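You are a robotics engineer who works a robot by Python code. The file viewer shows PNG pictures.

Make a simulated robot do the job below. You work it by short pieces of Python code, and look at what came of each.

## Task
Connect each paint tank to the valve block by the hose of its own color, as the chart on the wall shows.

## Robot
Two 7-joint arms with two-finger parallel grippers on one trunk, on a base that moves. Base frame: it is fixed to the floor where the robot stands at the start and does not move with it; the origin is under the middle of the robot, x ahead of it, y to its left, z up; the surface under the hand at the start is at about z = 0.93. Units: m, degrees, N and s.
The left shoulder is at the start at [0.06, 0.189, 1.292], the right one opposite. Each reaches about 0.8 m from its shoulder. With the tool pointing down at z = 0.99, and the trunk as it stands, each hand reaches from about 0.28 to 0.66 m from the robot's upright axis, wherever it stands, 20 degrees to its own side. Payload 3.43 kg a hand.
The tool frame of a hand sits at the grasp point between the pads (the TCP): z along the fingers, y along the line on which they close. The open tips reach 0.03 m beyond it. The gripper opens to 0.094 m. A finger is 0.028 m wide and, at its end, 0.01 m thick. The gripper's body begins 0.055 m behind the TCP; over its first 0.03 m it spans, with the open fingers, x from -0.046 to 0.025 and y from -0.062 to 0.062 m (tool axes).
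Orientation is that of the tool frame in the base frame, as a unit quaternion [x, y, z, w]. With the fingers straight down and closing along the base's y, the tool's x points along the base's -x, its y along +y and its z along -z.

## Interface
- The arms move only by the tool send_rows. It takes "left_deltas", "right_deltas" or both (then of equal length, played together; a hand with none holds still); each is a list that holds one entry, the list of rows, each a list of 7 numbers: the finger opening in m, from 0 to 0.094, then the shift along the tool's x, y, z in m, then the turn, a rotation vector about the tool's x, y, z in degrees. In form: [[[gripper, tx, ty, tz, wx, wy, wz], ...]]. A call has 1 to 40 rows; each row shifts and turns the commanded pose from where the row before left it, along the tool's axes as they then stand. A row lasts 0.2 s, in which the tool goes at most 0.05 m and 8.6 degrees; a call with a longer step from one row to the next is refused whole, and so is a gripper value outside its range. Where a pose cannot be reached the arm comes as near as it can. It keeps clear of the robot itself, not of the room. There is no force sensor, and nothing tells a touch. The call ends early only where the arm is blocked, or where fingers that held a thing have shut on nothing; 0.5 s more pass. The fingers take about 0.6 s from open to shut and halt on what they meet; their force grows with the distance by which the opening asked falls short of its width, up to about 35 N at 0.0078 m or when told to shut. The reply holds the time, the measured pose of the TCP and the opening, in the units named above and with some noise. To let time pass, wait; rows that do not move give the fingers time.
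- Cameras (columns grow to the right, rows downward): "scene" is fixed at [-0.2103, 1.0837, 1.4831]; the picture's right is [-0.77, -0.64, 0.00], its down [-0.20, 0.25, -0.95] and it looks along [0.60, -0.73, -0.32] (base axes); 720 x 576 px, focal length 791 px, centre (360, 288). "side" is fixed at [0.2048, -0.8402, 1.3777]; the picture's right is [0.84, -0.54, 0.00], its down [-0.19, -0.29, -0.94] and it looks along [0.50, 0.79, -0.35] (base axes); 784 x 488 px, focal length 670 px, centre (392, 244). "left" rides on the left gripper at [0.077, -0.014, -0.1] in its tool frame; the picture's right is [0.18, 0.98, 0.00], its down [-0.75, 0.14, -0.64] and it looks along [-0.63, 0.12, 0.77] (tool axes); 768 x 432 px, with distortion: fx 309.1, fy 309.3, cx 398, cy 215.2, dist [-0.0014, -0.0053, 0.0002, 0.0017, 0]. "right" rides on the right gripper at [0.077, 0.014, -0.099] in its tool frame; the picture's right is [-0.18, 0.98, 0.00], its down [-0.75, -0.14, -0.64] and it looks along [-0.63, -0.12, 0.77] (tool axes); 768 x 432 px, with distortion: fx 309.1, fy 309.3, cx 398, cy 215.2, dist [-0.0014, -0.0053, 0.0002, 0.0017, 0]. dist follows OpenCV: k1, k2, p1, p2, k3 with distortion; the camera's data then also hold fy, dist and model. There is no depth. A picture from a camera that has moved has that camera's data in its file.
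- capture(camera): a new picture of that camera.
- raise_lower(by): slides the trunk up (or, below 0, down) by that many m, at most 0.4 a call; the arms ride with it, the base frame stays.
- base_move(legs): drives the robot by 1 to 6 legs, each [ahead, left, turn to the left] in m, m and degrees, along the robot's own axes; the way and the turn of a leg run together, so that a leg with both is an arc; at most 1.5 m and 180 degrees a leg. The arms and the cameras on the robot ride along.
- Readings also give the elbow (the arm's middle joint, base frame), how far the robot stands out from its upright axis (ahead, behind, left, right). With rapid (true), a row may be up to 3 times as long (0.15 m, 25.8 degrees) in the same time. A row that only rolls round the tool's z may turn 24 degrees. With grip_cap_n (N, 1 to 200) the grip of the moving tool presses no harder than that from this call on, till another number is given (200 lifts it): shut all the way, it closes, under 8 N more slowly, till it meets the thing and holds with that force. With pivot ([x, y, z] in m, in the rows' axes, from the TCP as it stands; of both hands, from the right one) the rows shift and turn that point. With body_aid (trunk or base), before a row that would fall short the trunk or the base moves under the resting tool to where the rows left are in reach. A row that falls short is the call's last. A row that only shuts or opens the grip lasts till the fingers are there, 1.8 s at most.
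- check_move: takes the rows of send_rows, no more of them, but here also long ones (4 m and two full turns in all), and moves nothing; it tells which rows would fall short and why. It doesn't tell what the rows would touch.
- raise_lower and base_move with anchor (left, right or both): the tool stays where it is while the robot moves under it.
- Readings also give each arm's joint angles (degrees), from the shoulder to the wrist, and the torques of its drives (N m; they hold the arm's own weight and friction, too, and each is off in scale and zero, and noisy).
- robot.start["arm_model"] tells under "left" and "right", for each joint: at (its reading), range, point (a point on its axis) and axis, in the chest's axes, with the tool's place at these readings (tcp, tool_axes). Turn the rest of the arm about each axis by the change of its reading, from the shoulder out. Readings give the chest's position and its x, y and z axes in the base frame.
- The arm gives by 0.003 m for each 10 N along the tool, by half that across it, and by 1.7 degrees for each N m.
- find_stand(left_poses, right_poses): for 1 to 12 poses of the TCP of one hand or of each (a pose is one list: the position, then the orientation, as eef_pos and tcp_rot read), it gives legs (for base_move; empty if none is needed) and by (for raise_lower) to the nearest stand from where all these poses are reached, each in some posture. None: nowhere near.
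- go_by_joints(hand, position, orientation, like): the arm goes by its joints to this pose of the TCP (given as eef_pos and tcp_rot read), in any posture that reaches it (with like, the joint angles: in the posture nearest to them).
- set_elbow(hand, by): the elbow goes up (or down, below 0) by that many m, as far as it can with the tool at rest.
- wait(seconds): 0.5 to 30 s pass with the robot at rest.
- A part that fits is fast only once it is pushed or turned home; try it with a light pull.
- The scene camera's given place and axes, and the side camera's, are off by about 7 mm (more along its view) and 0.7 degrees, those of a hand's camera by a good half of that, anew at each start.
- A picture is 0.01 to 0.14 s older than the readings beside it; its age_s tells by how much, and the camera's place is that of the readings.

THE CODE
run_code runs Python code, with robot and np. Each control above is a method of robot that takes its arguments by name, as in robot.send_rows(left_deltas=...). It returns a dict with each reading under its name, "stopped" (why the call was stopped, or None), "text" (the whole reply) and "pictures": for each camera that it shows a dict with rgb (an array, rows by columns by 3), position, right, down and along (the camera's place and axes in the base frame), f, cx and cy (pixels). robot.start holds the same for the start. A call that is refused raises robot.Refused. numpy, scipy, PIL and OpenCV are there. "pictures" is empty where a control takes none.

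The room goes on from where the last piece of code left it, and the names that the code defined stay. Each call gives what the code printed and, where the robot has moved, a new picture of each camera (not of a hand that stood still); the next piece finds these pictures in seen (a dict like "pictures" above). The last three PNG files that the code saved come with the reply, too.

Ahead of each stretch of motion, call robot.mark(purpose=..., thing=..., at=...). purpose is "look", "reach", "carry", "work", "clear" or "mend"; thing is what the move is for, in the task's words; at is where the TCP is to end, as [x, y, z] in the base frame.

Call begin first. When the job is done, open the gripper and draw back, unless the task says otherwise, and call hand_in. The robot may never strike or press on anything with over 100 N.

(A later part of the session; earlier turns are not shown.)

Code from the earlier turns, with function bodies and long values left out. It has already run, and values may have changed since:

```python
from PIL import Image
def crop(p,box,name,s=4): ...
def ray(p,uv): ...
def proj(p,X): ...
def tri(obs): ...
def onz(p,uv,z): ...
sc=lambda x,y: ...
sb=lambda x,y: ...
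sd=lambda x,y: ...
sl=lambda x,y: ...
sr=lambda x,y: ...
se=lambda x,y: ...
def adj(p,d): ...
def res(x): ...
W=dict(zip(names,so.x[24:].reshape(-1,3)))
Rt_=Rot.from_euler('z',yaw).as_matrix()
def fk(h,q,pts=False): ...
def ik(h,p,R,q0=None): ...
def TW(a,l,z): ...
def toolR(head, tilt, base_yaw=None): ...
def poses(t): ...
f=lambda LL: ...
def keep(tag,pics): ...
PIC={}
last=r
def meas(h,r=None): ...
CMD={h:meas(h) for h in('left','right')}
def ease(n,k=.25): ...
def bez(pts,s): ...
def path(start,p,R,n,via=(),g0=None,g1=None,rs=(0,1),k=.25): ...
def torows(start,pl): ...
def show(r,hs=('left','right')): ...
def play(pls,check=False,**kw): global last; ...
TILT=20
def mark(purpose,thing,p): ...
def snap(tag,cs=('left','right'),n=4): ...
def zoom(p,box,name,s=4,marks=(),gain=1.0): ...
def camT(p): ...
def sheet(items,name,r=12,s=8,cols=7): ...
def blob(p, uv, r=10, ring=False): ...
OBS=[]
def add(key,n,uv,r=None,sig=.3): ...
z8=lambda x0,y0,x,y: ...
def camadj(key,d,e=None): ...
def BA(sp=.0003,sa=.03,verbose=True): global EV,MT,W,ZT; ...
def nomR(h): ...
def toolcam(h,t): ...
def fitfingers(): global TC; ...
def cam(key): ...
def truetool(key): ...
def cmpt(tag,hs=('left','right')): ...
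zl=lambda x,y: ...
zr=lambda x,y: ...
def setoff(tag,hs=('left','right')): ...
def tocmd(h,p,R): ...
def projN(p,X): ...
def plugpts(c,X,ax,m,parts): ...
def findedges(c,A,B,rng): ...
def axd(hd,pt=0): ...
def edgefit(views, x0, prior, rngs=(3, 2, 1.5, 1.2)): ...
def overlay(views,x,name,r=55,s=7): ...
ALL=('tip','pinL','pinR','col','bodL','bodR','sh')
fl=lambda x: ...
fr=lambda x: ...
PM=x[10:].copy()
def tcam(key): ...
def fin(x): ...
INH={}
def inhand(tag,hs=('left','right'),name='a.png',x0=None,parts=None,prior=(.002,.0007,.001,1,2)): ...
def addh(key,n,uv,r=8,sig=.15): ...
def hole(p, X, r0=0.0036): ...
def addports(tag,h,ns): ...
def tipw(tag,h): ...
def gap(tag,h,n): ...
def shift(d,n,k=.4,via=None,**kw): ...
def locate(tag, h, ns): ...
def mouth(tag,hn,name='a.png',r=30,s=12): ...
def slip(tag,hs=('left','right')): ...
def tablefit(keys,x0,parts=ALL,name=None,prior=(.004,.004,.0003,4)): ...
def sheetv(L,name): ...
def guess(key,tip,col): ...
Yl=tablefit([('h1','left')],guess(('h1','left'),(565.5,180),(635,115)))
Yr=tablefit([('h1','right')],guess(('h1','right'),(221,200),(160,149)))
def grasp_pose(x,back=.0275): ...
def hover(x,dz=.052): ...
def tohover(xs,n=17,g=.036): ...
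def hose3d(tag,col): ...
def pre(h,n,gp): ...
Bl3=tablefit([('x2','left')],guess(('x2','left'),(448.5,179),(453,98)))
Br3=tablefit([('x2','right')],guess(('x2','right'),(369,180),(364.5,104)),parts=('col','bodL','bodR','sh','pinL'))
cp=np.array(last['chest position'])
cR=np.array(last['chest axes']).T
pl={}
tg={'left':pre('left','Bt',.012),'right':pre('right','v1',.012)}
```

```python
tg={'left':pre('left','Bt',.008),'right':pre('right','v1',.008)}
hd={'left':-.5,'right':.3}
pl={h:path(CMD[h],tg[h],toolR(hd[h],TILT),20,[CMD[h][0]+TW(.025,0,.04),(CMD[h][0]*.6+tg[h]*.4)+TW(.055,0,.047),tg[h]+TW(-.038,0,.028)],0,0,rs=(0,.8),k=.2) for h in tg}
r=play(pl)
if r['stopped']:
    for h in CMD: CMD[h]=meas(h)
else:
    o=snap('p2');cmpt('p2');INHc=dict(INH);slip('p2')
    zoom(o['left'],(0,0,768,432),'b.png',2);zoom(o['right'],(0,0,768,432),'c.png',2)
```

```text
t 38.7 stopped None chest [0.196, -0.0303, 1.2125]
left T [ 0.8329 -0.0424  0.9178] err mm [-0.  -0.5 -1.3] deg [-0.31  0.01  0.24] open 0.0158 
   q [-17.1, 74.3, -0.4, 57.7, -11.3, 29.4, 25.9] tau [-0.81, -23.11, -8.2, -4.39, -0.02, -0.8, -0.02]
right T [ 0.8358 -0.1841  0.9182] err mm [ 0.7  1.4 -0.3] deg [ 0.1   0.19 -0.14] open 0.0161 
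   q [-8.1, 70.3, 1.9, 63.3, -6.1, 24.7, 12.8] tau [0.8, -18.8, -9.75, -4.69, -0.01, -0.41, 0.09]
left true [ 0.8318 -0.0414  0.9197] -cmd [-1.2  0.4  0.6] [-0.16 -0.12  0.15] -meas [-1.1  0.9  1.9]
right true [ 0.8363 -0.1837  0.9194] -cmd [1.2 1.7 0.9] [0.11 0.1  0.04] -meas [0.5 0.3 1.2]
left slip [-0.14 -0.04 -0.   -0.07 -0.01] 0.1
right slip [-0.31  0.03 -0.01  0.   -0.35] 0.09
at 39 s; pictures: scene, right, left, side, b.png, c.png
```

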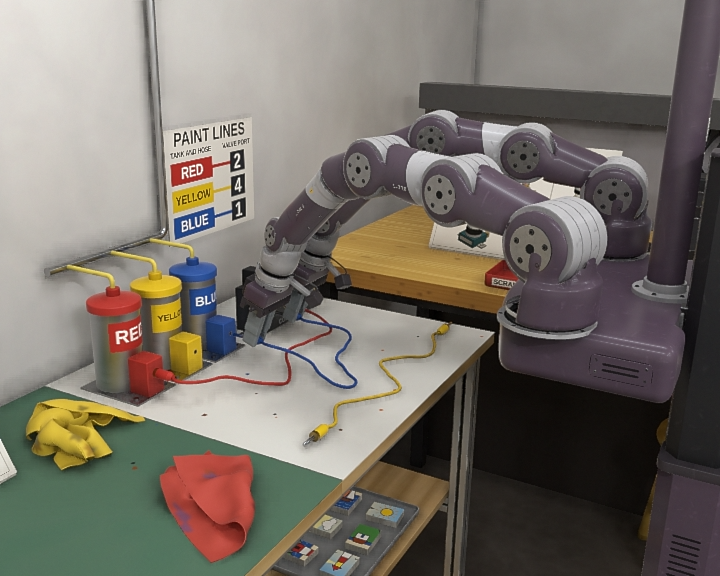

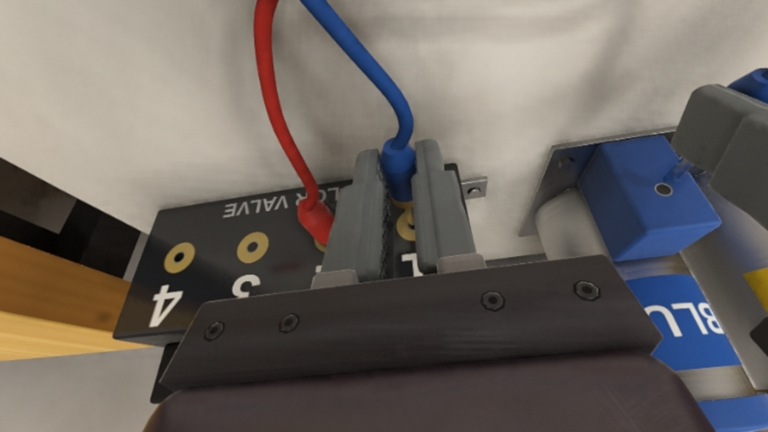

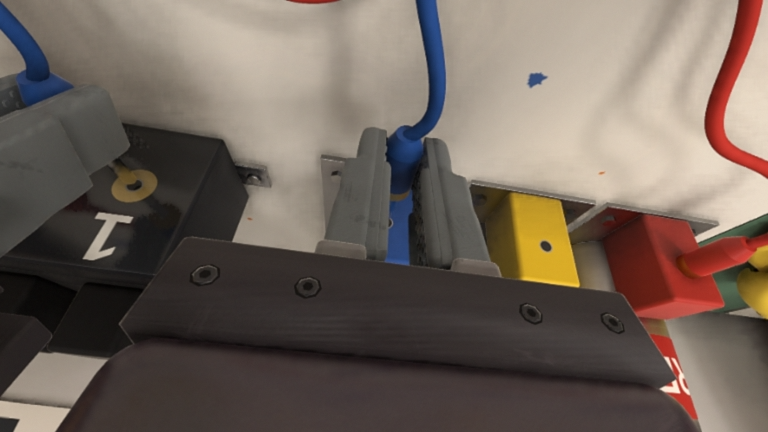

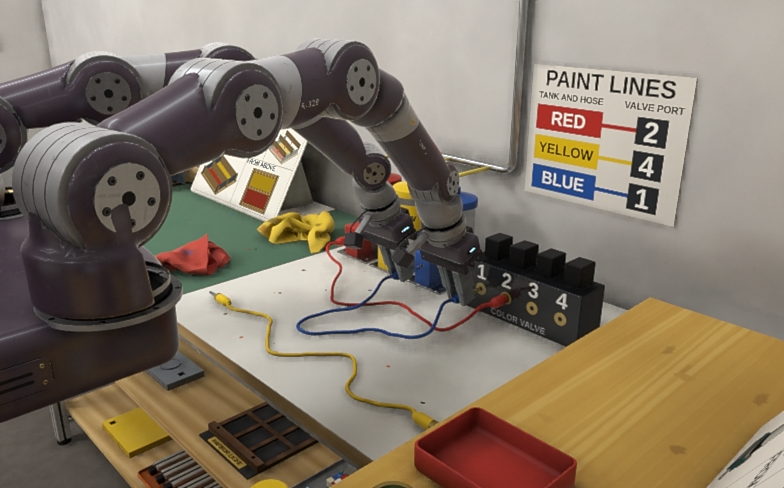

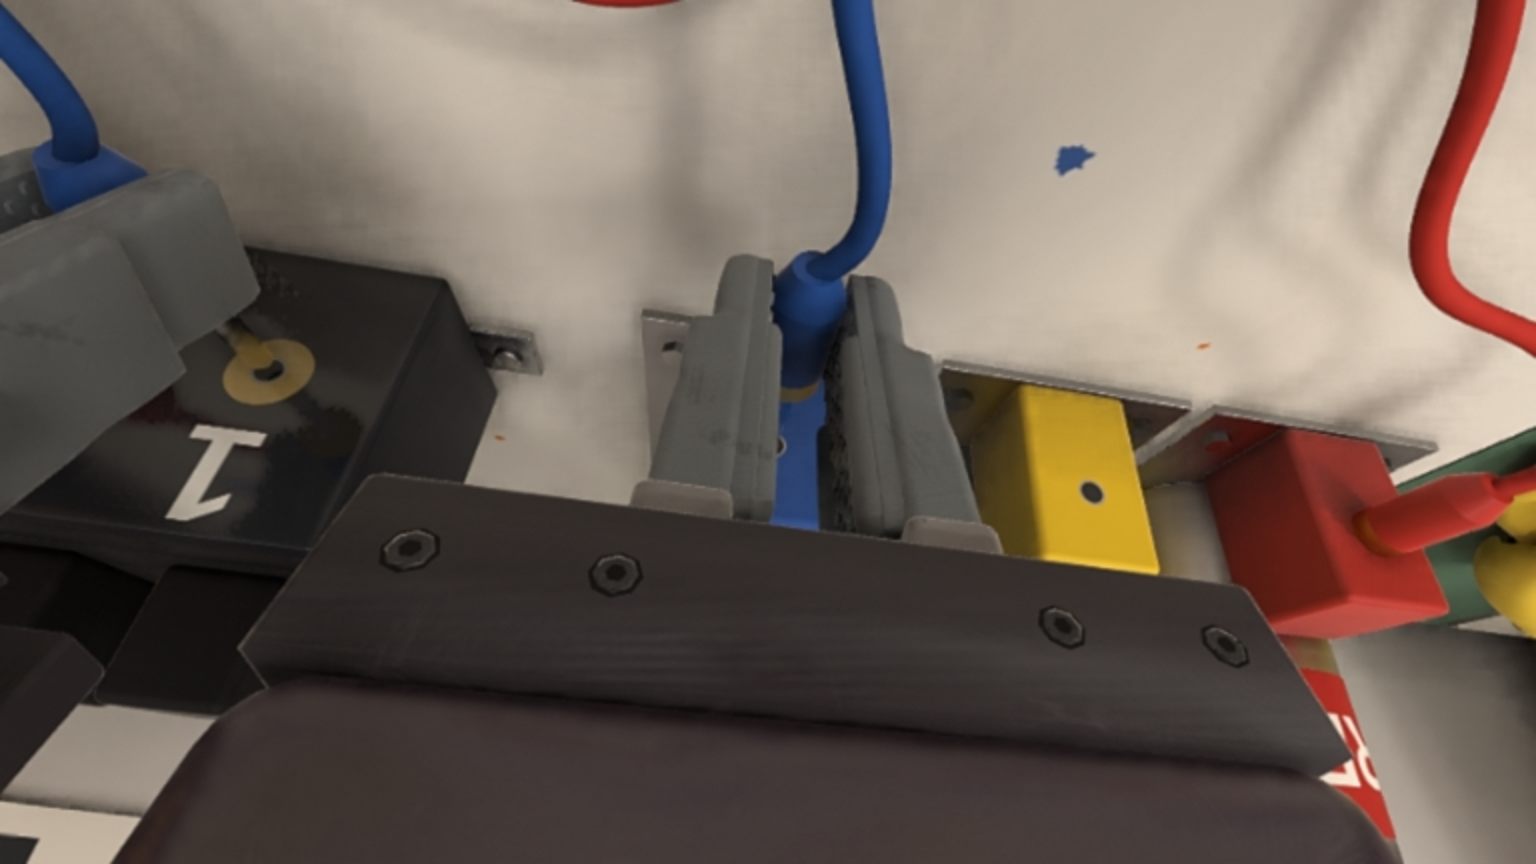

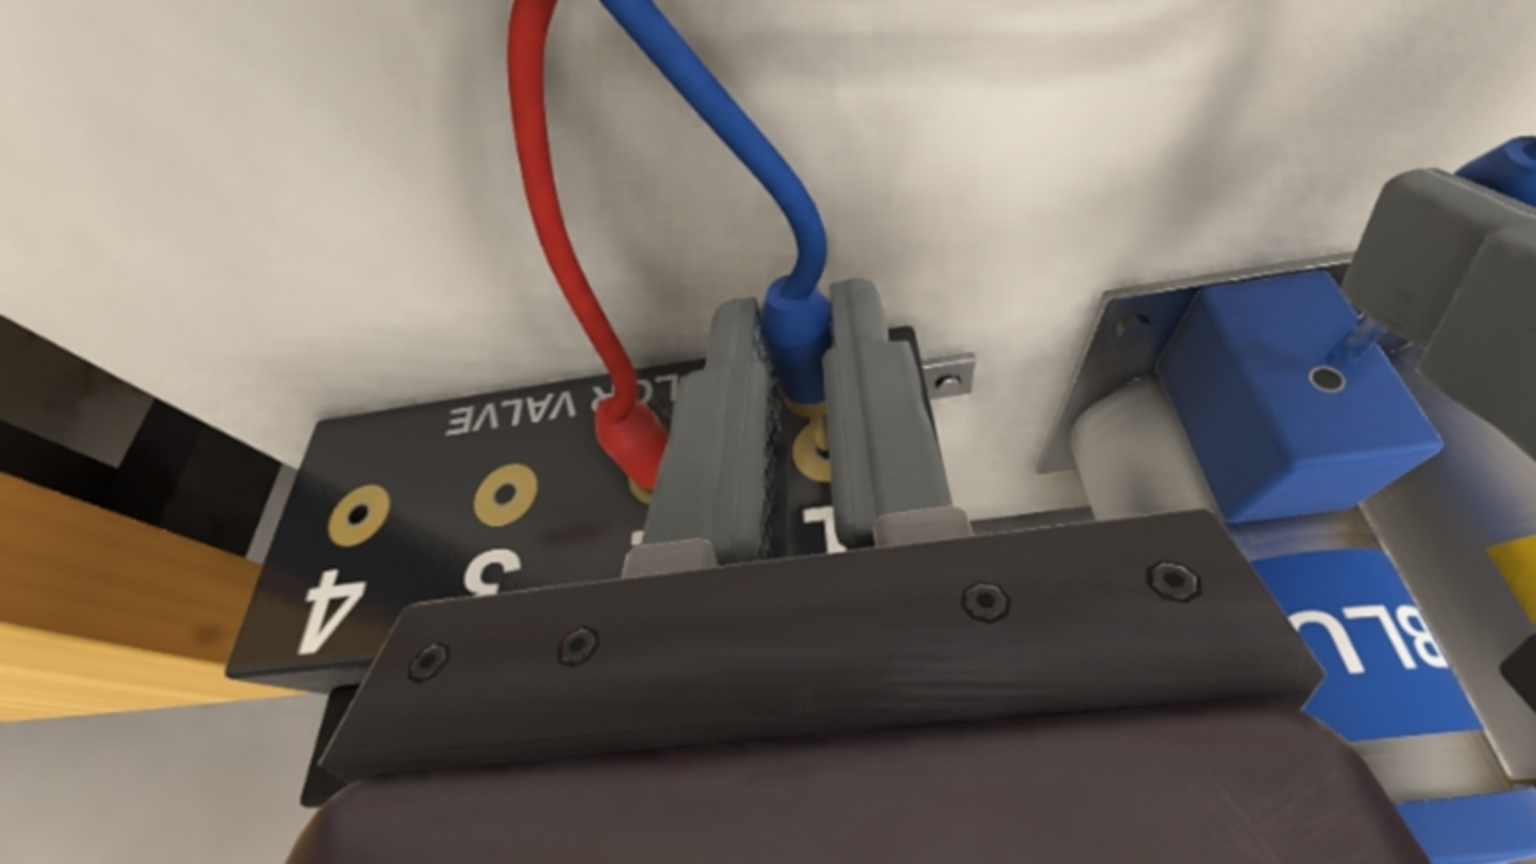

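```python
addports('p2','left',['Yt']);addports('p2','right',['v3','v4','Bt'])
add(('p2','left'),'s_blue',(536,79),14)
OBS.append((('p2','left'),'v1',np.array([134.3,185.8]),.4))
BA(.0008,.05);fitfingers();cmpt('p2')
INH['right']=np.array([.0269,0,-.0247,-.4,.15])
gl=gap('p2','left','Bt');gr_=gap('p2','right','v1')
mouth('p2',{'left':'Bt','right':'v1'})
def cross(tag,name):
    M=Image.new('RGB',(1440,720))
    for i,(h,oh) in enumerate((('left','right'),('right','left'))):
        t,ax=tipw(tag,h);c=cam((tag,oh));uv=projN(c,plugpts(c,t-ax*PM[0],ax,PM,('tip','pinL','pinR'))[0]);m=np.round(proj(c,t)).astype(int)
        M.paste(zoom(c,(m[0]-30,m[1]-30,m[0]+30,m[1]+30),None,12,uv,gain=1.5),(720*i,0))
    M.save(name)
cross('p2','b.png')
```

```text
Yt [545.9797 246.1311] 3.59 0.1
v3 [252.5754 247.0079] 3.59 0.12
v4 [179.094  257.3055] 3.43 0.15
Bt [663.5665 189.6814] 3.43 0.11
cost 23.171206776576334 nobs 83 table 0.8502259113439679 0.001944271161354817
scene [-1.8  3.7  0.4] [-0.11  0.28 -0.96] +- [2.4 2.5 2.3] [0.07 0.09 0.07]
side [-2.3  1.6  9.4] [ 0.2  -0.09 -0.37] +- [2.3 2.8 2.4] [0.11 0.1  0.11]
left [-0.2  3.7  3.2] [-0.   -0.24 -0.26] +- [0.6 1.7 1. ] [0.1  0.07 0.06]
right [-2.8 -1.4 -2. ] [-0.2   0.25  0.13] +- [0.6 1.6 1. ] [0.1  0.07 0.05]
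('c1', 'left') [-0.   0.2 -0.4] [ 0.   -0.01  0.01]
('c1', 'right') [ 0.6 -0.1 -0.3] [-0.    0.    0.01]
('g1', 'left') [ 0.6 -0.1  0.4] [-0.    0.01 -0.02]
('g1', 'right') [ 0.   0.4 -0.3] [ 0. -0. -0.]
('g3', 'left') [ 0.5  0.  -0.1] [ 0.   -0.01 -0.01]
('g3', 'right') [ 0.  -0.5  0.6] [-0.01 -0.   -0.02]
('h1', 'left') [-0.4 -0.8  0.5] [-0.   -0.01  0.01]
('h1', 'right') [ 0.2 -0.1  0.3] [-0.    0.    0.01]
('h2', 'left') [0.3 1.2 0.5] [ 0.01 -0.    0.  ]
('h2', 'right') [-0.5  0.5  0.2] [ 0.    0.01 -0.01]
('p1', 'left') [ 0.   0.1 -0.2] [-0.  0.  0.]
('p1', 'right') [-0.3  0.4  0. ] [0.01 0.   0.01]
('p2', 'left') [ 0.5 -0.2 -0.5] [-0.02  0.    0.01]
('p2', 'right') [-0.1 -0.7  0.4] [-0.   -0.   -0.02]
('s0', 'left') [-0.   0.2 -0.1] [ 0.   -0.01  0.  ]
('s0', 'right') [-0.1 -0.1 -0.2] [-0.01  0.01 -0.  ]
('s1', 'left') [-0.4 -0.3 -0.2] [ 0.01  0.02 -0.03]
('s1', 'right') [0.2 0.2 0.4] [ 0.02 -0.02 -0.  ]
('x2', 'left') [-1.1 -0.1  0.3] [-0.    0.01 -0.01]
('x2', 'right') [-0.1 -0.5 -1.1] [0.01 0.01 0.02]
Bt [ 0.8962 -0.0409  0.8953] [0.5 0.6 1.9]
Rt [0.8968 0.1692 0.8952] [0.6 0.6 1.9]
Yt [0.8964 0.0641 0.8953] [0.5 0.5 1.9]
s_black [ 0.6173 -0.3144  0.8502] [0.5 0.5 1.9]
s_blk2 [0.6832 0.1227 0.8503] [0.5 0.4 1.9]
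s_blue [0.8155 0.0172 0.8502] [0.5 0.5 1.9]
s_br2 [0.562  0.1135 0.8502] [0.6 0.6 1.9]
s_brown [0.7828 0.1833 0.8502] [0.5 0.5 1.9]
s_or2 [0.6752 0.1305 0.8502] [0.5 0.4 1.9]
s_or3 [ 0.5015 -0.3831  0.8502] [0.6 0.6 1.9]
s_orange [0.5362 0.0192 0.8502] [0.7 0.7 1.9]
v1 [ 0.8964 -0.1847  0.895 ] [0.6 0.5 1.9]
v2 [ 0.8964 -0.2387  0.895 ] [0.8 0.5 2. ]
v3 [ 0.8964 -0.2926  0.895 ] [0.8 0.6 2. ]
v4 [ 0.8963 -0.3467  0.895 ] [0.8 0.6 2. ]
[ 0.0723 -0.0138 -0.0979  0.0795  0.0124 -0.0994  0.0013] 0.34302489589185825
left implied nominal mount [ 0.0771 -0.0144 -0.098 ]
right implied nominal mount [ 0.0767  0.0148 -0.0988]
left true [ 0.8327 -0.0413  0.9187] -cmd [-0.2  0.6 -0.4] [-0.19 -0.12  0.16] -meas [-0.2  1.1  0.9]
right true [ 0.8359 -0.1846  0.9198] -cmd [0.8 0.9 1.3] [0.11 0.08 0.02] -meas [ 0.1 -0.5  1.6]
left Bt port-tip mm [8.18 0.15 1.07] yaw,pitch [0.33 0.37]
right v1 port-tip mm [ 5.75 -0.29 -0.09] yaw,pitch [-0.08  0.07]
at 39 s; pictures: a.png, b.png
```

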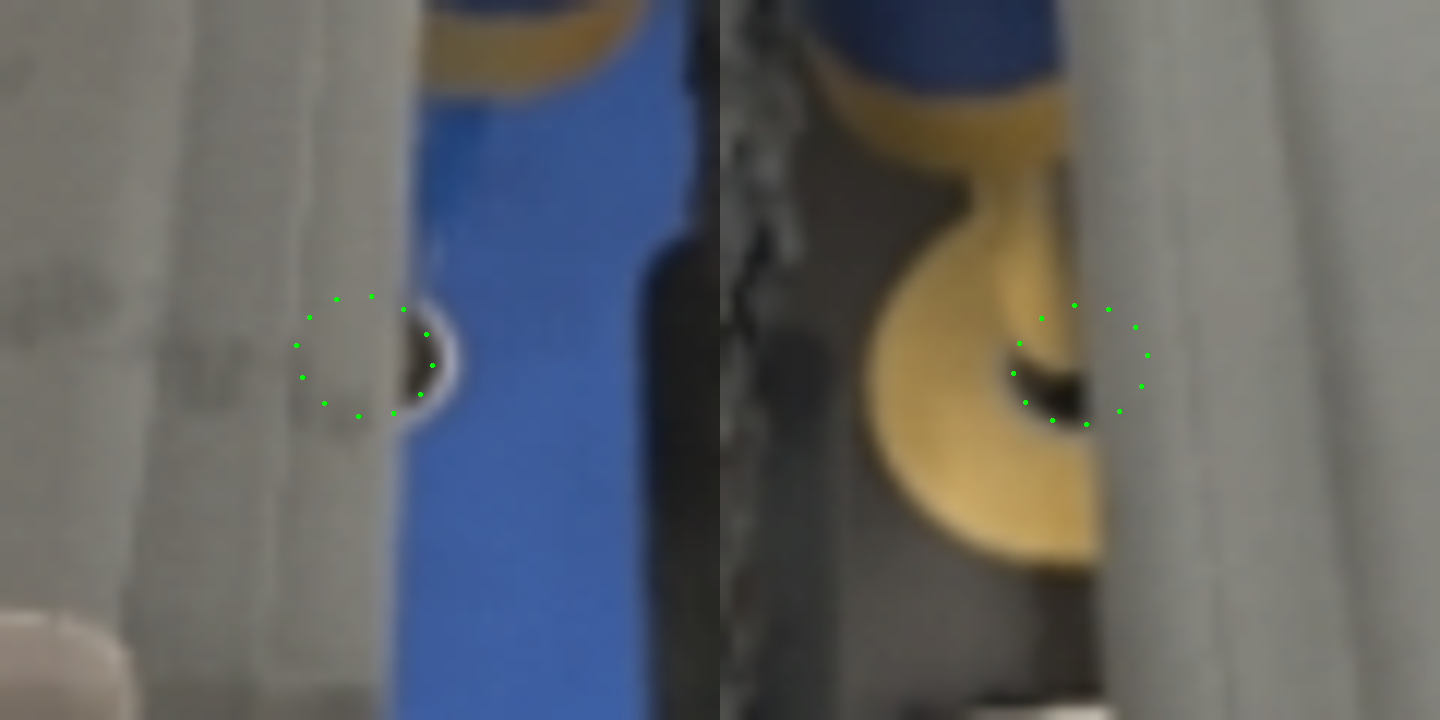

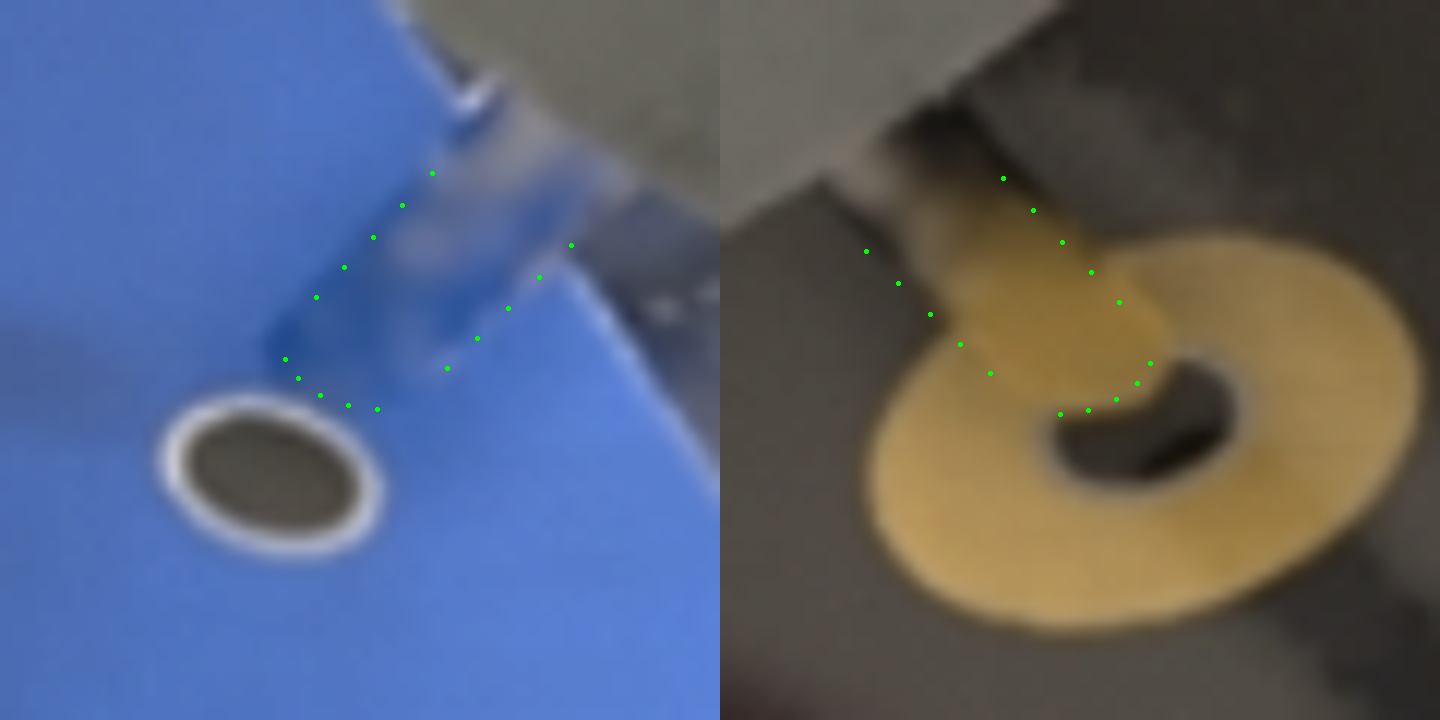

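```python
mark("work","blue hose",CMD['left'][0]+TW(.036,0,0))
d={'left':np.array([.017,.0003,.0010]),'right':np.array([.0146,-.0004,-.0001])}
r=shift(d,5,via={h:d[h]*[.15,1.1,1.1] for h in d})
o=snap('i2');locate('i2','left',['Yt']);locate('i2','right',['v3','v4']);cmpt('i2')
gl=gap('i2','left','Bt');gr_=gap('i2','right','v1');slip('i2')
mouth('i2',{'left':'Bt','right':'v1'});cross('i2','b.png')
```

```text
t 40.3 stopped None chest [0.1955, -0.0302, 1.2125]
left T [ 0.8495 -0.0403  0.9183] err mm [-0.4  1.3 -1.8] deg [ 0.09 -0.03 -0.03] open 0.0158 
   q [-16.6, 79.1, -2.9, 50.6, -10.2, 34.0, 23.7] tau [-0.89, -23.12, -8.82, -4.93, 0.06, -1.08, -0.07]
right T [ 0.8493 -0.1843  0.9195] err mm [-0.5  1.5  1.1] deg [ 0.1   0.19 -0.14] open 0.016 
   q [-7.9, 73.9, -0.1, 58.0, -5.2, 28.4, 11.6] tau [0.61, -19.73, -10.41, -5.51, -0.07, -0.7, 0.13]
('i2', 'left') [-0.27  0.11 -0.3 ] cost 0.15
('i2', 'right') [ 0.77  0.74 -0.29] cost 1.05
left true [ 0.8494 -0.0405  0.9197] -cmd [-0.5  1.  -0.4] [ 0.03 -0.33  0.05] -meas [-0.1 -0.2  1.4]
right true [ 0.8493 -0.1845  0.9201] -cmd [-0.4  1.4  1.7] [ 0.01  0.1  -0.09] -meas [ 0.  -0.2  0.6]
left Bt port-tip mm [-8.6  -0.6  -0.12] yaw,pitch [0.22 0.59]
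right v1 port-tip mm [-7.63 -0.24 -0.34] yaw,pitch [-0.19  0.05]
left slip [-0.13 -0.01 -0.   -0.02  0.01] 0.03
right slip [-0.1  -0.04 -0.   -0.01 -0.16] 0.09
at 40 s; pictures: scene, right, left, side, a.png, b.png
```

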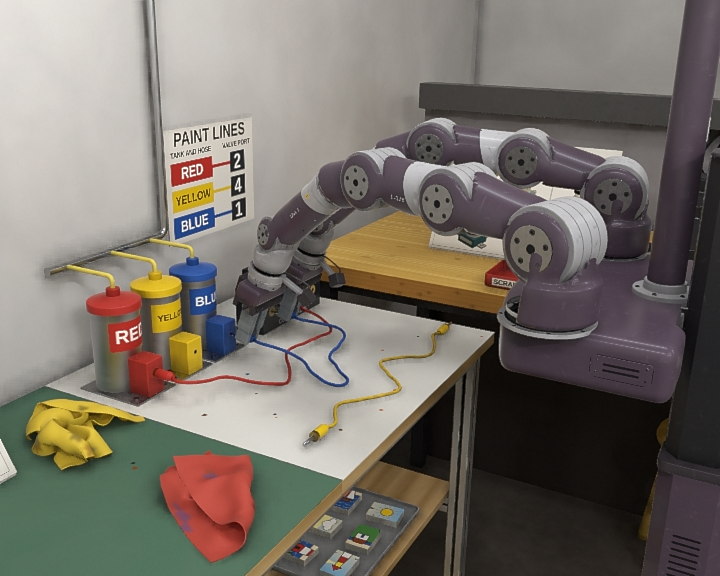

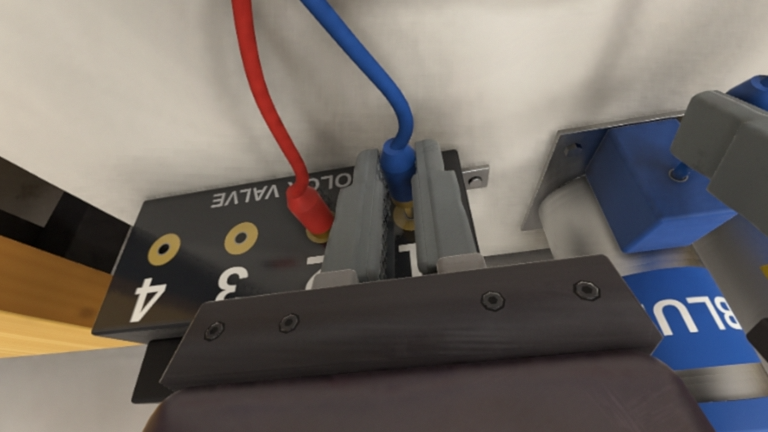

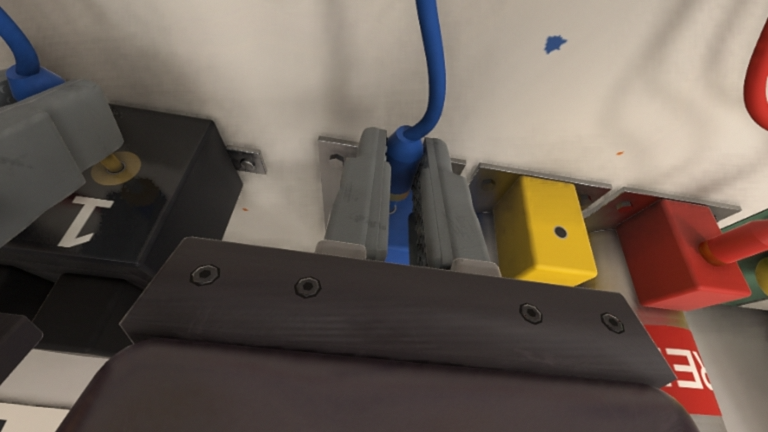

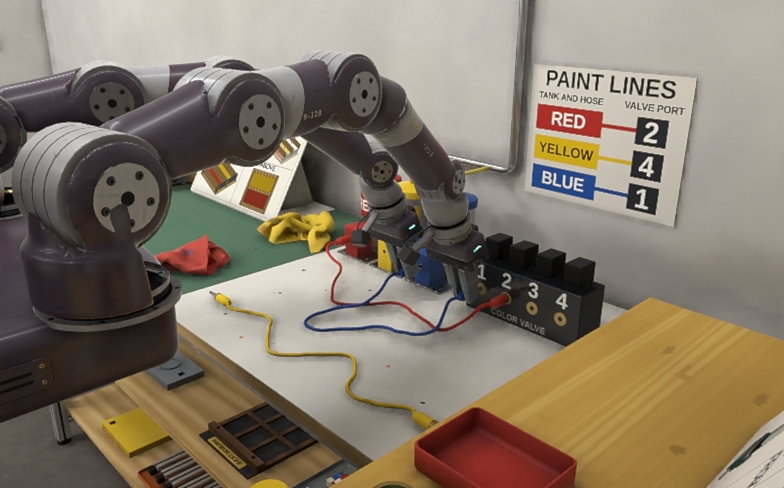

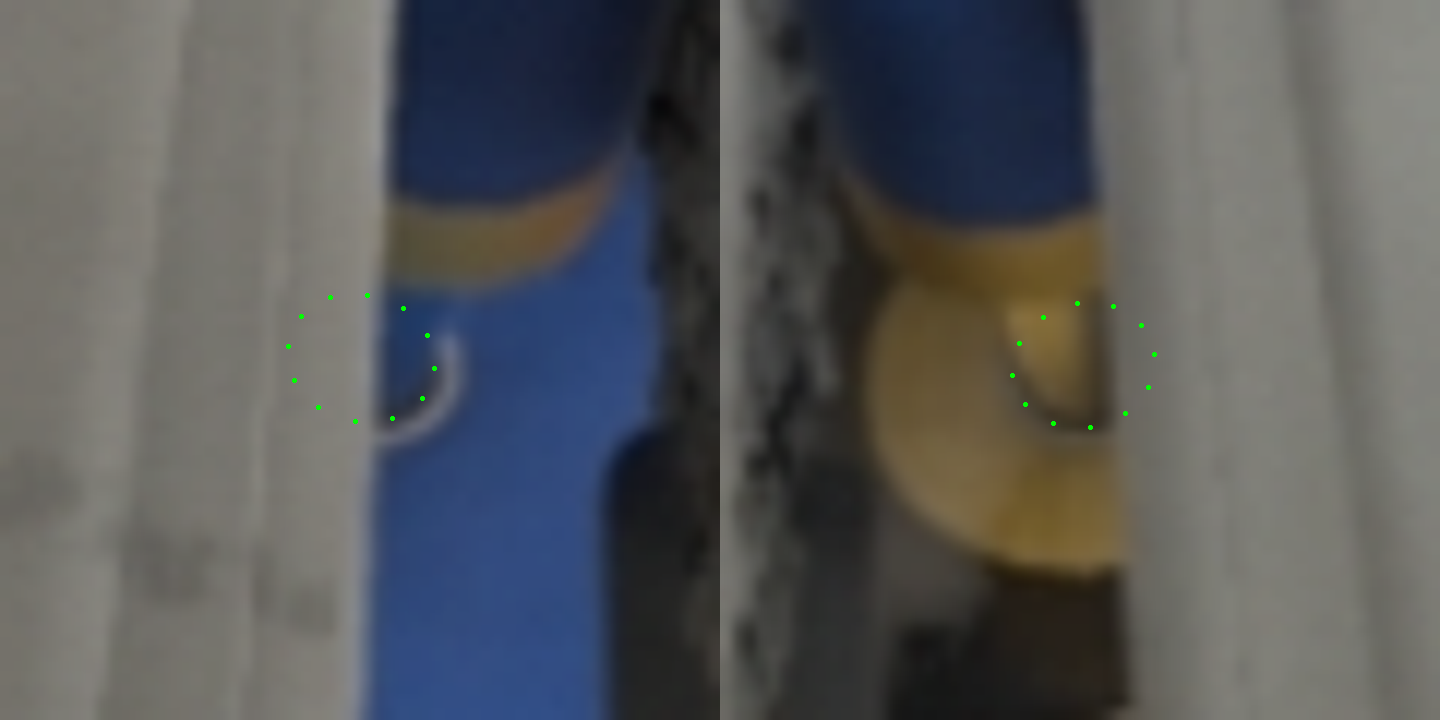

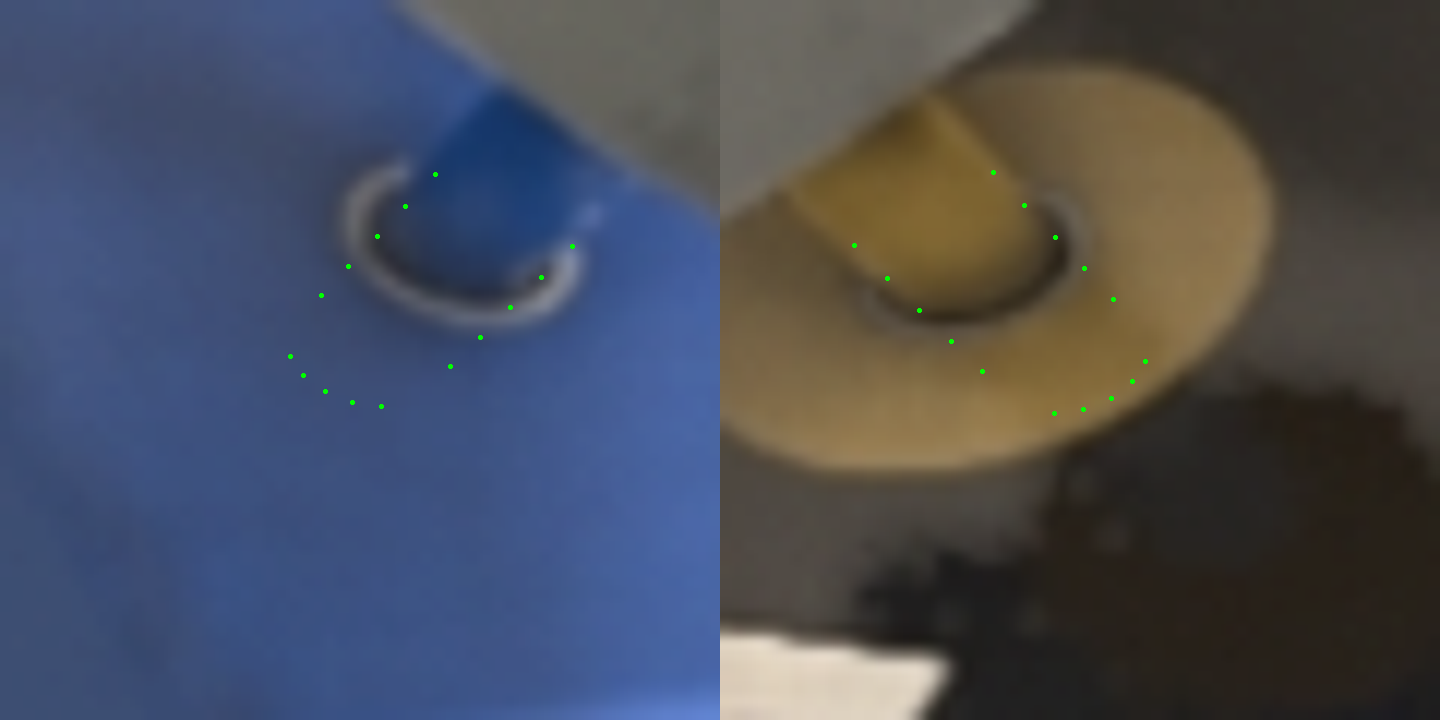

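```python
d={'left':np.array([.0257,-.0003,-.0009]),'right':np.array([.027,-.0002,-.001])}
r=shift(d,8)
if r['stopped']:
    for h in CMD: CMD[h]=meas(h)
o=snap('k2');locate('k2','left',['Yt']);locate('k2','right',['v3','v4']);cmpt('k2')
gl=gap('k2','left','Bt');gr_=gap('k2','right','v1');slip('k2')
mouth('k2',{'left':'Bt','right':'v1'})
```

```text
t 42.3 stopped None chest [0.1907, -0.0324, 1.2126]
left T [ 0.8696 -0.0411  0.9208] err mm [-6.   0.7  1.6] deg [ 0.05  0.69 -0.06] open 0.0158 
   q [-15.9, 93.4, -10.1, 30.2, -7.0, 48.1, 19.5] tau [1.62, -28.19, -11.78, -8.17, -0.39, -4.69, -0.08]
right T [ 0.8691 -0.1855  0.92  ] err mm [-7.6  0.5  2.6] deg [ 0.01  0.68 -0.05] open 0.016 
   q [-7.4, 83.0, -4.8, 45.0, -3.5, 37.8, 9.3] tau [2.87, -21.9, -13.85, -9.76, -0.52, -2.69, 0.12]
('k2', 'left') [ 0.71 -0.4   0.46] cost 0.73
('k2', 'right') [-0.05  0.45  0.04] cost 0.26
left true [ 0.8694 -0.0406  0.9203] -cmd [-6.2  1.2  1.2] [0.13 0.44 0.13] -meas [-0.2  0.5 -0.5]
right true [ 0.8691 -0.1848  0.9207] -cmd [-7.7  1.3  3.3] [0.16 0.56 0.14] -meas [-0.   0.7  0.7]
left Bt port-tip mm [-28.26  -0.58  -0.05] yaw,pitch [ 0.3  -0.18]
right v1 port-tip mm [-27.21  -0.2   -0.53] yaw,pitch [ 0.04 -0.41]
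left slip [-0.34 -0.02 -0.   -0.04 -0.31] 0.09
right slip [ 0.06 -0.09  0.    0.01  0.16] 0.1
at 42 s; pictures: scene, right, left, side, a.png
```

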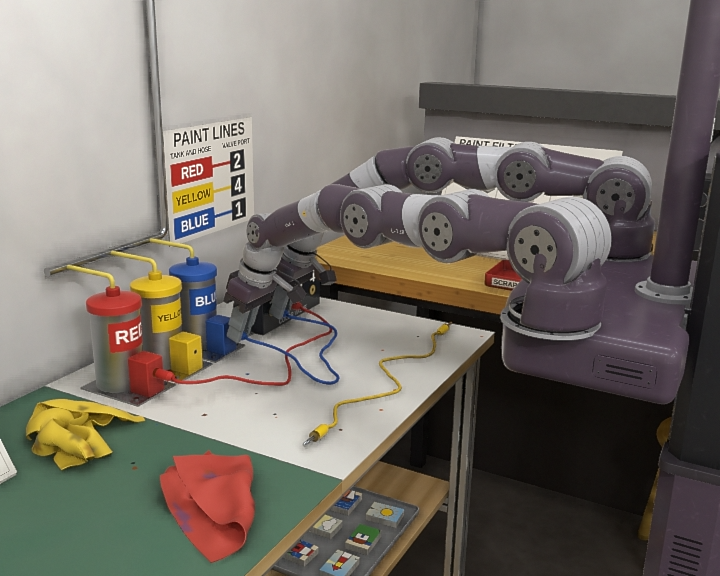

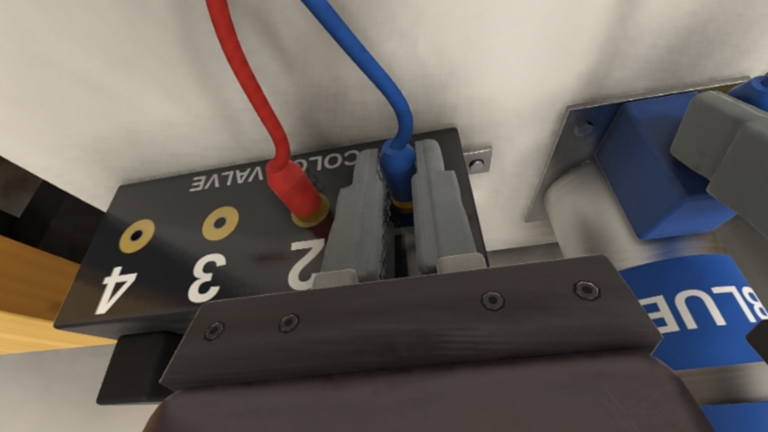

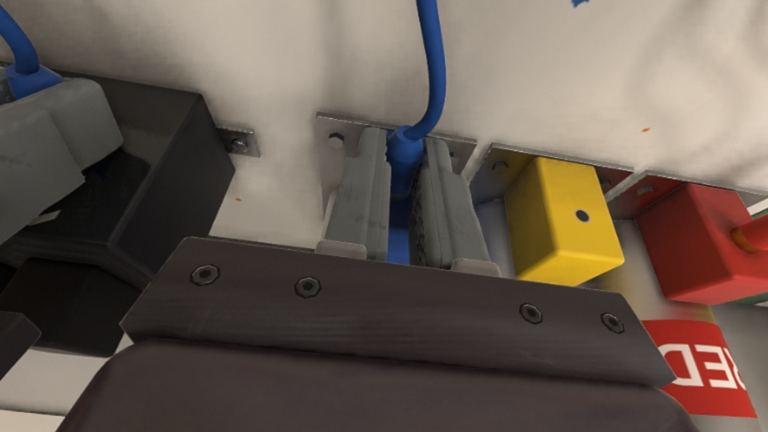

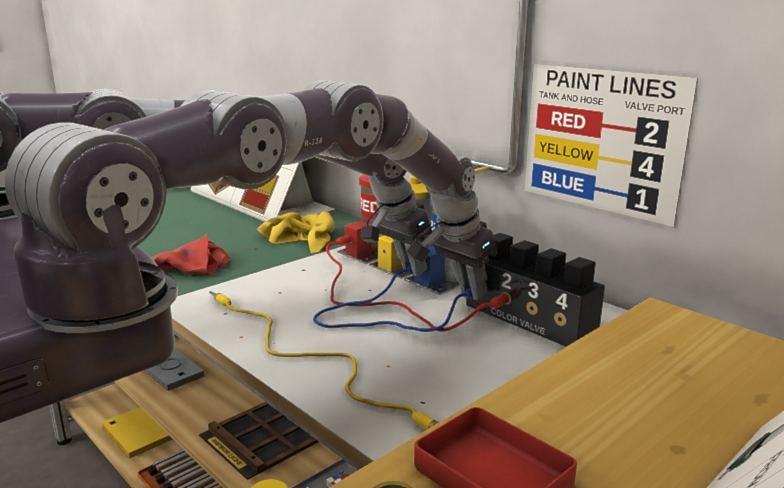

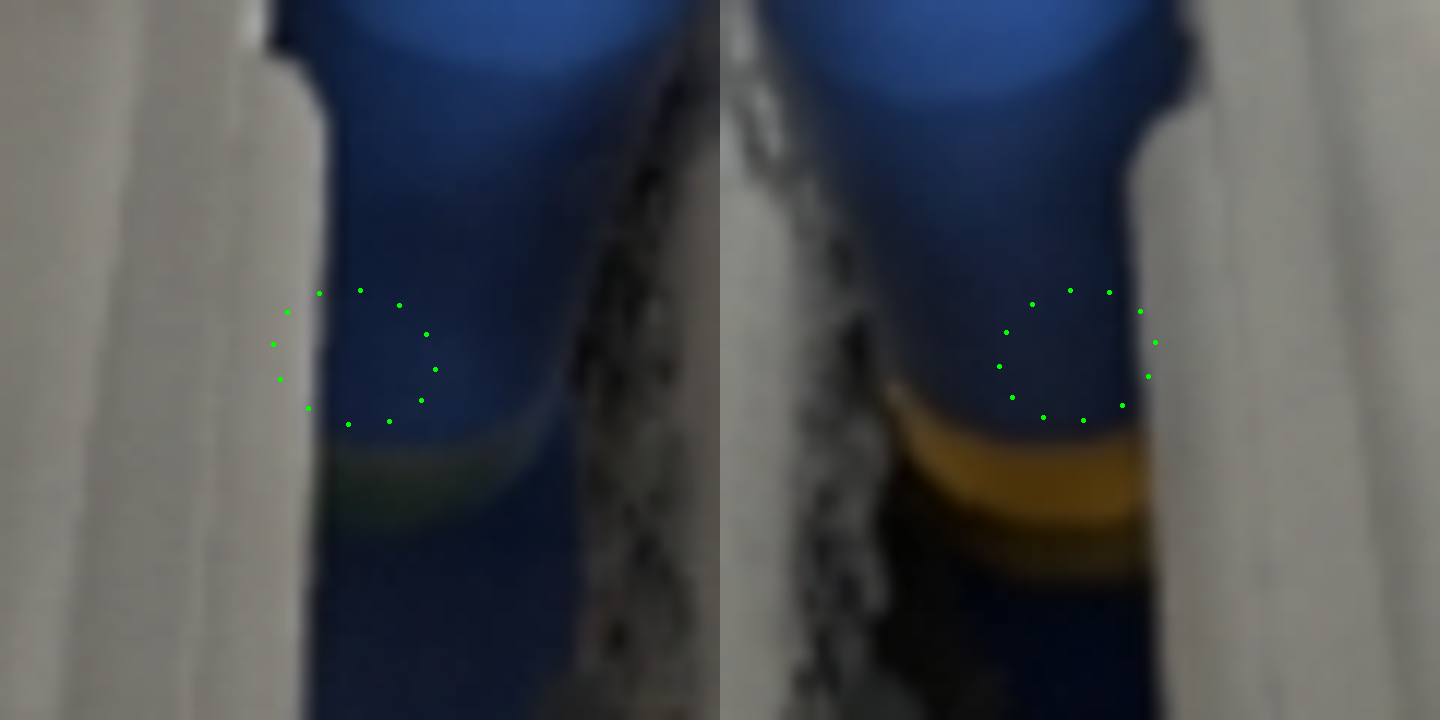

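```python
d={'left':np.array([-.0092,0,.0010]),'right':np.array([-.011,0,.0018])}
r=shift(d,4)
o=snap('l2');locate('l2','left',['Yt']);locate('l2','right',['v3','v4']);cmpt('l2')
gl=gap('l2','left','Bt');gr_=gap('l2','right','v1');slip('l2')
for t in('k2','l2'):
    print(t,hole(cam((t,'left')),W['Yt'])[0],hole(cam((t,'right')),W['v3'])[0],hole(cam((t,'right')),W['v4'])[0])
ZP=ZT+.0088
Yl=tablefit([('h2','left'),('x2','left'),('g3','left')],np.r_[Yl[0][:2],ZP,Yl[0][3]]);Yr=tablefit([('h2','right'),('x2','right'),('g3','right')],np.r_[Yr[0][:2],ZP,Yr[0][3]])
pl={}
for h,x_ in(('left',Yl[0]),('right',Yr[0])):
    p,R=hover(x_,.045);p0,R0=CMD[h]
    pl[h]=[(p0,R0,.032)]+path(CMD[h],p,R,21,[p0-R0[:,2]*.10,(p0+p)/2+TW(-.02,0,.05),p-R[:,2]*.04],.032,.036,rs=(.2,1),k=.2)
print(play(pl,check=True))
for a,b in zip(pl['left'],pl['right']):
    print(Rt_.T@a[0],Rt_.T@b[0],'cams',round(np.linalg.norm(a[0]+a[1]@[.09,-.014,-.11]-b[0]-b[1]@[.09,.014,-.11]),3))
```

```text
t 43.4 stopped None chest [0.1988, -0.0303, 1.213]
left T [ 0.8688 -0.0407  0.9183] err mm [ 2.4  1.2 -1.9] deg [-0.08 -0.35  0.05] open 0.0158 
   q [-16.1, 85.6, -6.4, 41.0, -8.5, 40.2, 21.4] tau [-2.74, -22.08, -7.75, -4.05, 0.19, -0.13, -0.05]
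right T [ 0.8687 -0.1854  0.9195] err mm [3.  0.6 0.3] deg [ 0.05 -0.14 -0.03] open 0.016 
   q [-7.6, 78.6, -2.6, 50.7, -4.3, 33.1, 10.3] tau [0.52, -18.63, -9.06, -3.92, -0.02, 0.65, 0.11]
('l2', 'left') [ 0.05 -0.24 -0.24] cost 0.1
('l2', 'right') [ 0.21  0.08 -1.05] cost 1.15
left true [ 0.8691 -0.0404  0.9196] -cmd [ 2.7  1.4 -0.6] [-0.01 -0.31  0.13] -meas [0.3 0.2 1.3]
right true [ 0.8693 -0.1848  0.9199] -cmd [3.5 1.3 0.7] [ 0.07 -0.14 -0.07] -meas [0.6 0.7 0.4]
left Bt port-tip mm [-28.31  -0.73  -0.02] yaw,pitch [0.3  0.57]
right v1 port-tip mm [-27.71  -0.    -0.33] yaw,pitch [-0.17  0.29]
left slip [-0.2  -0.02 -0.   -0.09 -0.12] 0.1
right slip [ 0.07 -0.07  0.    0.02  0.12] 0.09
k2 [582.4428 215.863 ] [220.0345 222.7284] [136.526  235.5081]
l2 [582.5108 216.8169] [219.9785 223.267 ] [136.4916 235.9231]
[('h2', 'left'), ('x2', 'left'), ('g3', 'left')] [ 0.5795  0.1686  0.8583 90.379 ] 0.2
[('h2', 'right'), ('x2', 'right'), ('g3', 'right')] [  0.5795  -0.3738   0.8589 -90.3329] 0.17
every row is in reach
[ 0.8664 -0.0418  0.9202] [ 0.8657 -0.1861  0.9192] cams 0.118
[ 0.8654 -0.0418  0.9228] [ 0.8647 -0.1861  0.9218] cams 0.118
[ 0.8621 -0.0414  0.9302] [ 0.8614 -0.1864  0.9292] cams 0.119
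[ 0.8555 -0.0398  0.941 ] [ 0.8548 -0.1878  0.94  ] cams 0.122
[ 0.8442 -0.0358  0.9533] [ 0.8435 -0.1912  0.9523] cams 0.129
[ 0.8279 -0.0287  0.9641] [ 0.8272 -0.1974  0.9632] cams 0.142
[ 0.809  -0.0193  0.9714] [ 0.8084 -0.2054  0.9705] cams 0.144
[ 0.7882 -0.0082  0.9756] [ 0.7876 -0.215   0.9748] cams 0.137
[0.7658 0.0042 0.9775] [ 0.7653 -0.2257  0.9768] cams 0.133
[0.7426 0.0176 0.9773] [ 0.7421 -0.2371  0.9767] cams 0.132
[0.7189 0.0315 0.9756] [ 0.7185 -0.2491  0.9751] cams 0.133
[0.6954 0.0456 0.9728] [ 0.695  -0.2612  0.9723] cams 0.137
[0.6725 0.0596 0.9689] [ 0.6723 -0.2731  0.9686] cams 0.143
[0.651  0.073  0.9644] [ 0.6508 -0.2846  0.9641] cams 0.151
[0.6312 0.0856 0.9592] [ 0.6311 -0.2955  0.959 ] cams 0.16
[0.6139 0.097  0.9535] [ 0.6138 -0.3054  0.9533] cams 0.17
[0.5995 0.1071 0.9473] [ 0.5994 -0.3141  0.9472] cams 0.181
[0.5886 0.1154 0.9404] [ 0.5886 -0.3214  0.9404] cams 0.192
[0.5827 0.1209 0.9342] [ 0.5826 -0.3264  0.9342] cams 0.201
[0.5804 0.1239 0.9293] [ 0.5803 -0.3292  0.9293] cams 0.208
[0.5798 0.1253 0.9263] [ 0.5798 -0.3305  0.9263] cams 0.211
[0.5798 0.1257 0.9252] [ 0.5797 -0.3309  0.9252] cams 0.212
at 43 s; pictures: scene, side
```

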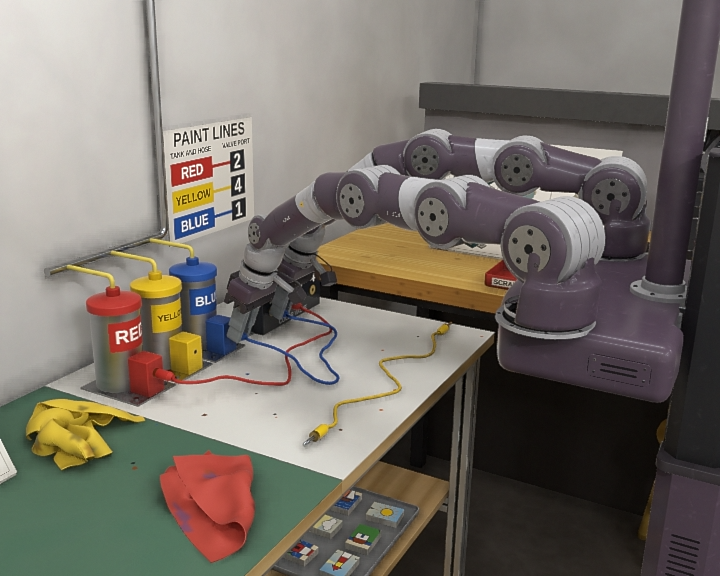

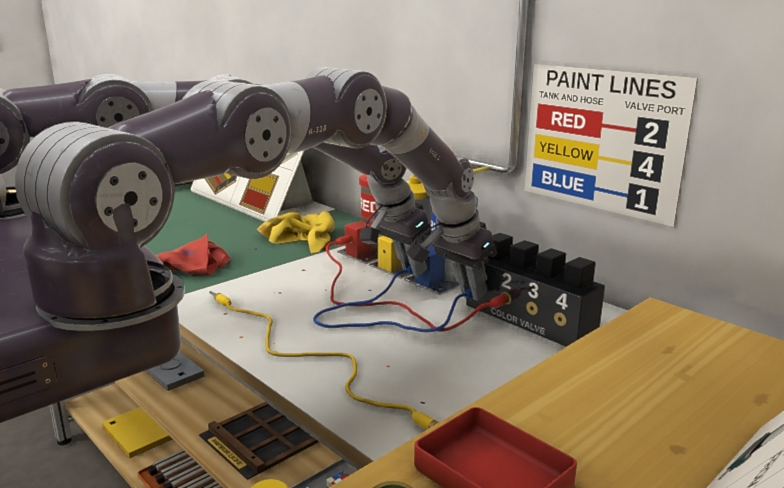

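```python
def jtrack(pl):
    cp=np.array(last['chest position']);cR=np.array(last['chest axes']).T;out={}
    for h in pl:
        q=np.array(last[h+'_joint angles']);Q=[]
        for p,R,g in pl[h]:
            q,e=ik(h,cR.T@(p-cp),cR.T@R,q);Q.append(np.r_[q,e])
        out[h]=np.array(Q);print(h,'j5',np.round(out[h][::2,4]),'j6',np.round(out[h][::2,5]),'j7',np.round(out[h][::2,6]),'e',out[h][:,7].max().round(1))
    return out
J=jtrack(pl)
if all(J[h][:,5].min()>8 and J[h][:,7].max()<1 for h in J):
    mark("clear","blue hose",CMD['left'][0])
    r=play({h:pl[h][:1] for h in pl})
    mark("reach","yellow hose",grasp_pose(Yl[0])[0])
    r=play({h:pl[h][1:] for h in pl})
    if r['stopped']:
        for h in CMD: CMD[h]=meas(h)
    o=snap('h4');cmpt('h4')
    Yl2=tablefit([('h4','left')],np.r_[Yl[0][:2],ZP,Yl[0][3]]);Yr2=tablefit([('h4','right')],np.r_[Yr[0][:2],ZP,Yr[0][3]])
    sheetv([Yl2,Yr2],'a.png')
    o=snap('h4',('scene','side'),2)
    zoom(o['scene'],(100,250,360,430),'b.png',5);zoom(o['side'],(310,200,610,370),'c.png',5)
```

```text
left j5 [ -8.  -9. -10. -15. -29. -41. -50. -54. -54. -51. -48.] j6 [40. 39. 34. 27. 23. 22. 23. 24. 25. 26. 27.] j7 [ 21.  22.  23.  32.  58.  84. 106. 123. 136. 143. 146.] e 0.0
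right j5 [ -5.  -5.  -5.  -9. -26. -42. -52. -56. -56. -53. -50.] j6 [32. 32. 28. 22. 18. 18. 19. 21. 23. 25. 26.] j7 [ 10.  11.  11.  18.  47.  76.  98. 114. 126. 133. 136.] e 0.0
t 44.7 stopped None chest [0.1969, -0.0314, 1.2121]
left T [ 0.8668 -0.041   0.9193] err mm [ 0.4  0.9 -0.9] deg [ 0.03 -0.14  0.19] open 0.0319 
   q [-16.1, 85.5, -6.2, 41.2, -8.5, 40.1, 21.5] tau [-0.31, -23.95, -8.64, -4.44, 0.02, -0.82, -0.06]
right T [ 0.866  -0.1863  0.9182] err mm [ 0.2 -0.3 -1. ] deg [ 0.08 -0.03 -0.14] open 0.0315 
   q [-7.5, 78.4, -2.5, 51.0, -4.2, 33.0, 10.2] tau [0.66, -19.2, -10.11, -5.15, 0.0, -0.35, 0.07]
t 49.4 stopped None chest [0.195, -0.0305, 1.2097]
left T [0.5779 0.128  0.9247] err mm [-1.9  2.3 -0.5] deg [-0.27  0.02  0.05] open 0.0348 
   q [-10.4, 32.3, 34.3, 100.3, -50.5, 25.6, 149.4] tau [-0.56, -14.2, -6.2, -2.08, 0.04, 0.34, -0.03]
right T [ 0.5781 -0.3319  0.9256] err mm [-1.7 -1.   0.4] deg [0.06 0.31 0.21] open 0.0348 
   q [0.3, 28.0, 41.4, 96.4, -56.0, 24.3, 143.1] tau [0.52, -12.15, -6.97, -2.0, -0.11, 0.36, 0.09]
left true [0.5783 0.1271 0.9274] -cmd [-1.5  1.4  2.2] [-0.11 -0.06  0.1 ] -meas [ 0.4 -0.9  2.7]
right true [ 0.5787 -0.3305  0.927 ] -cmd [-1.1  0.4  1.8] [0.01 0.23 0.16] -meas [0.6 1.4 1.4]
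[('h4', 'left')] [ 0.5798  0.1675  0.8604 90.0249] 0.1
[('h4', 'right')] [  0.5791  -0.3744   0.8591 -90.3537] 0.2
at 49 s; pictures: scene, right, left, side, a.png, b.png, c.png
```

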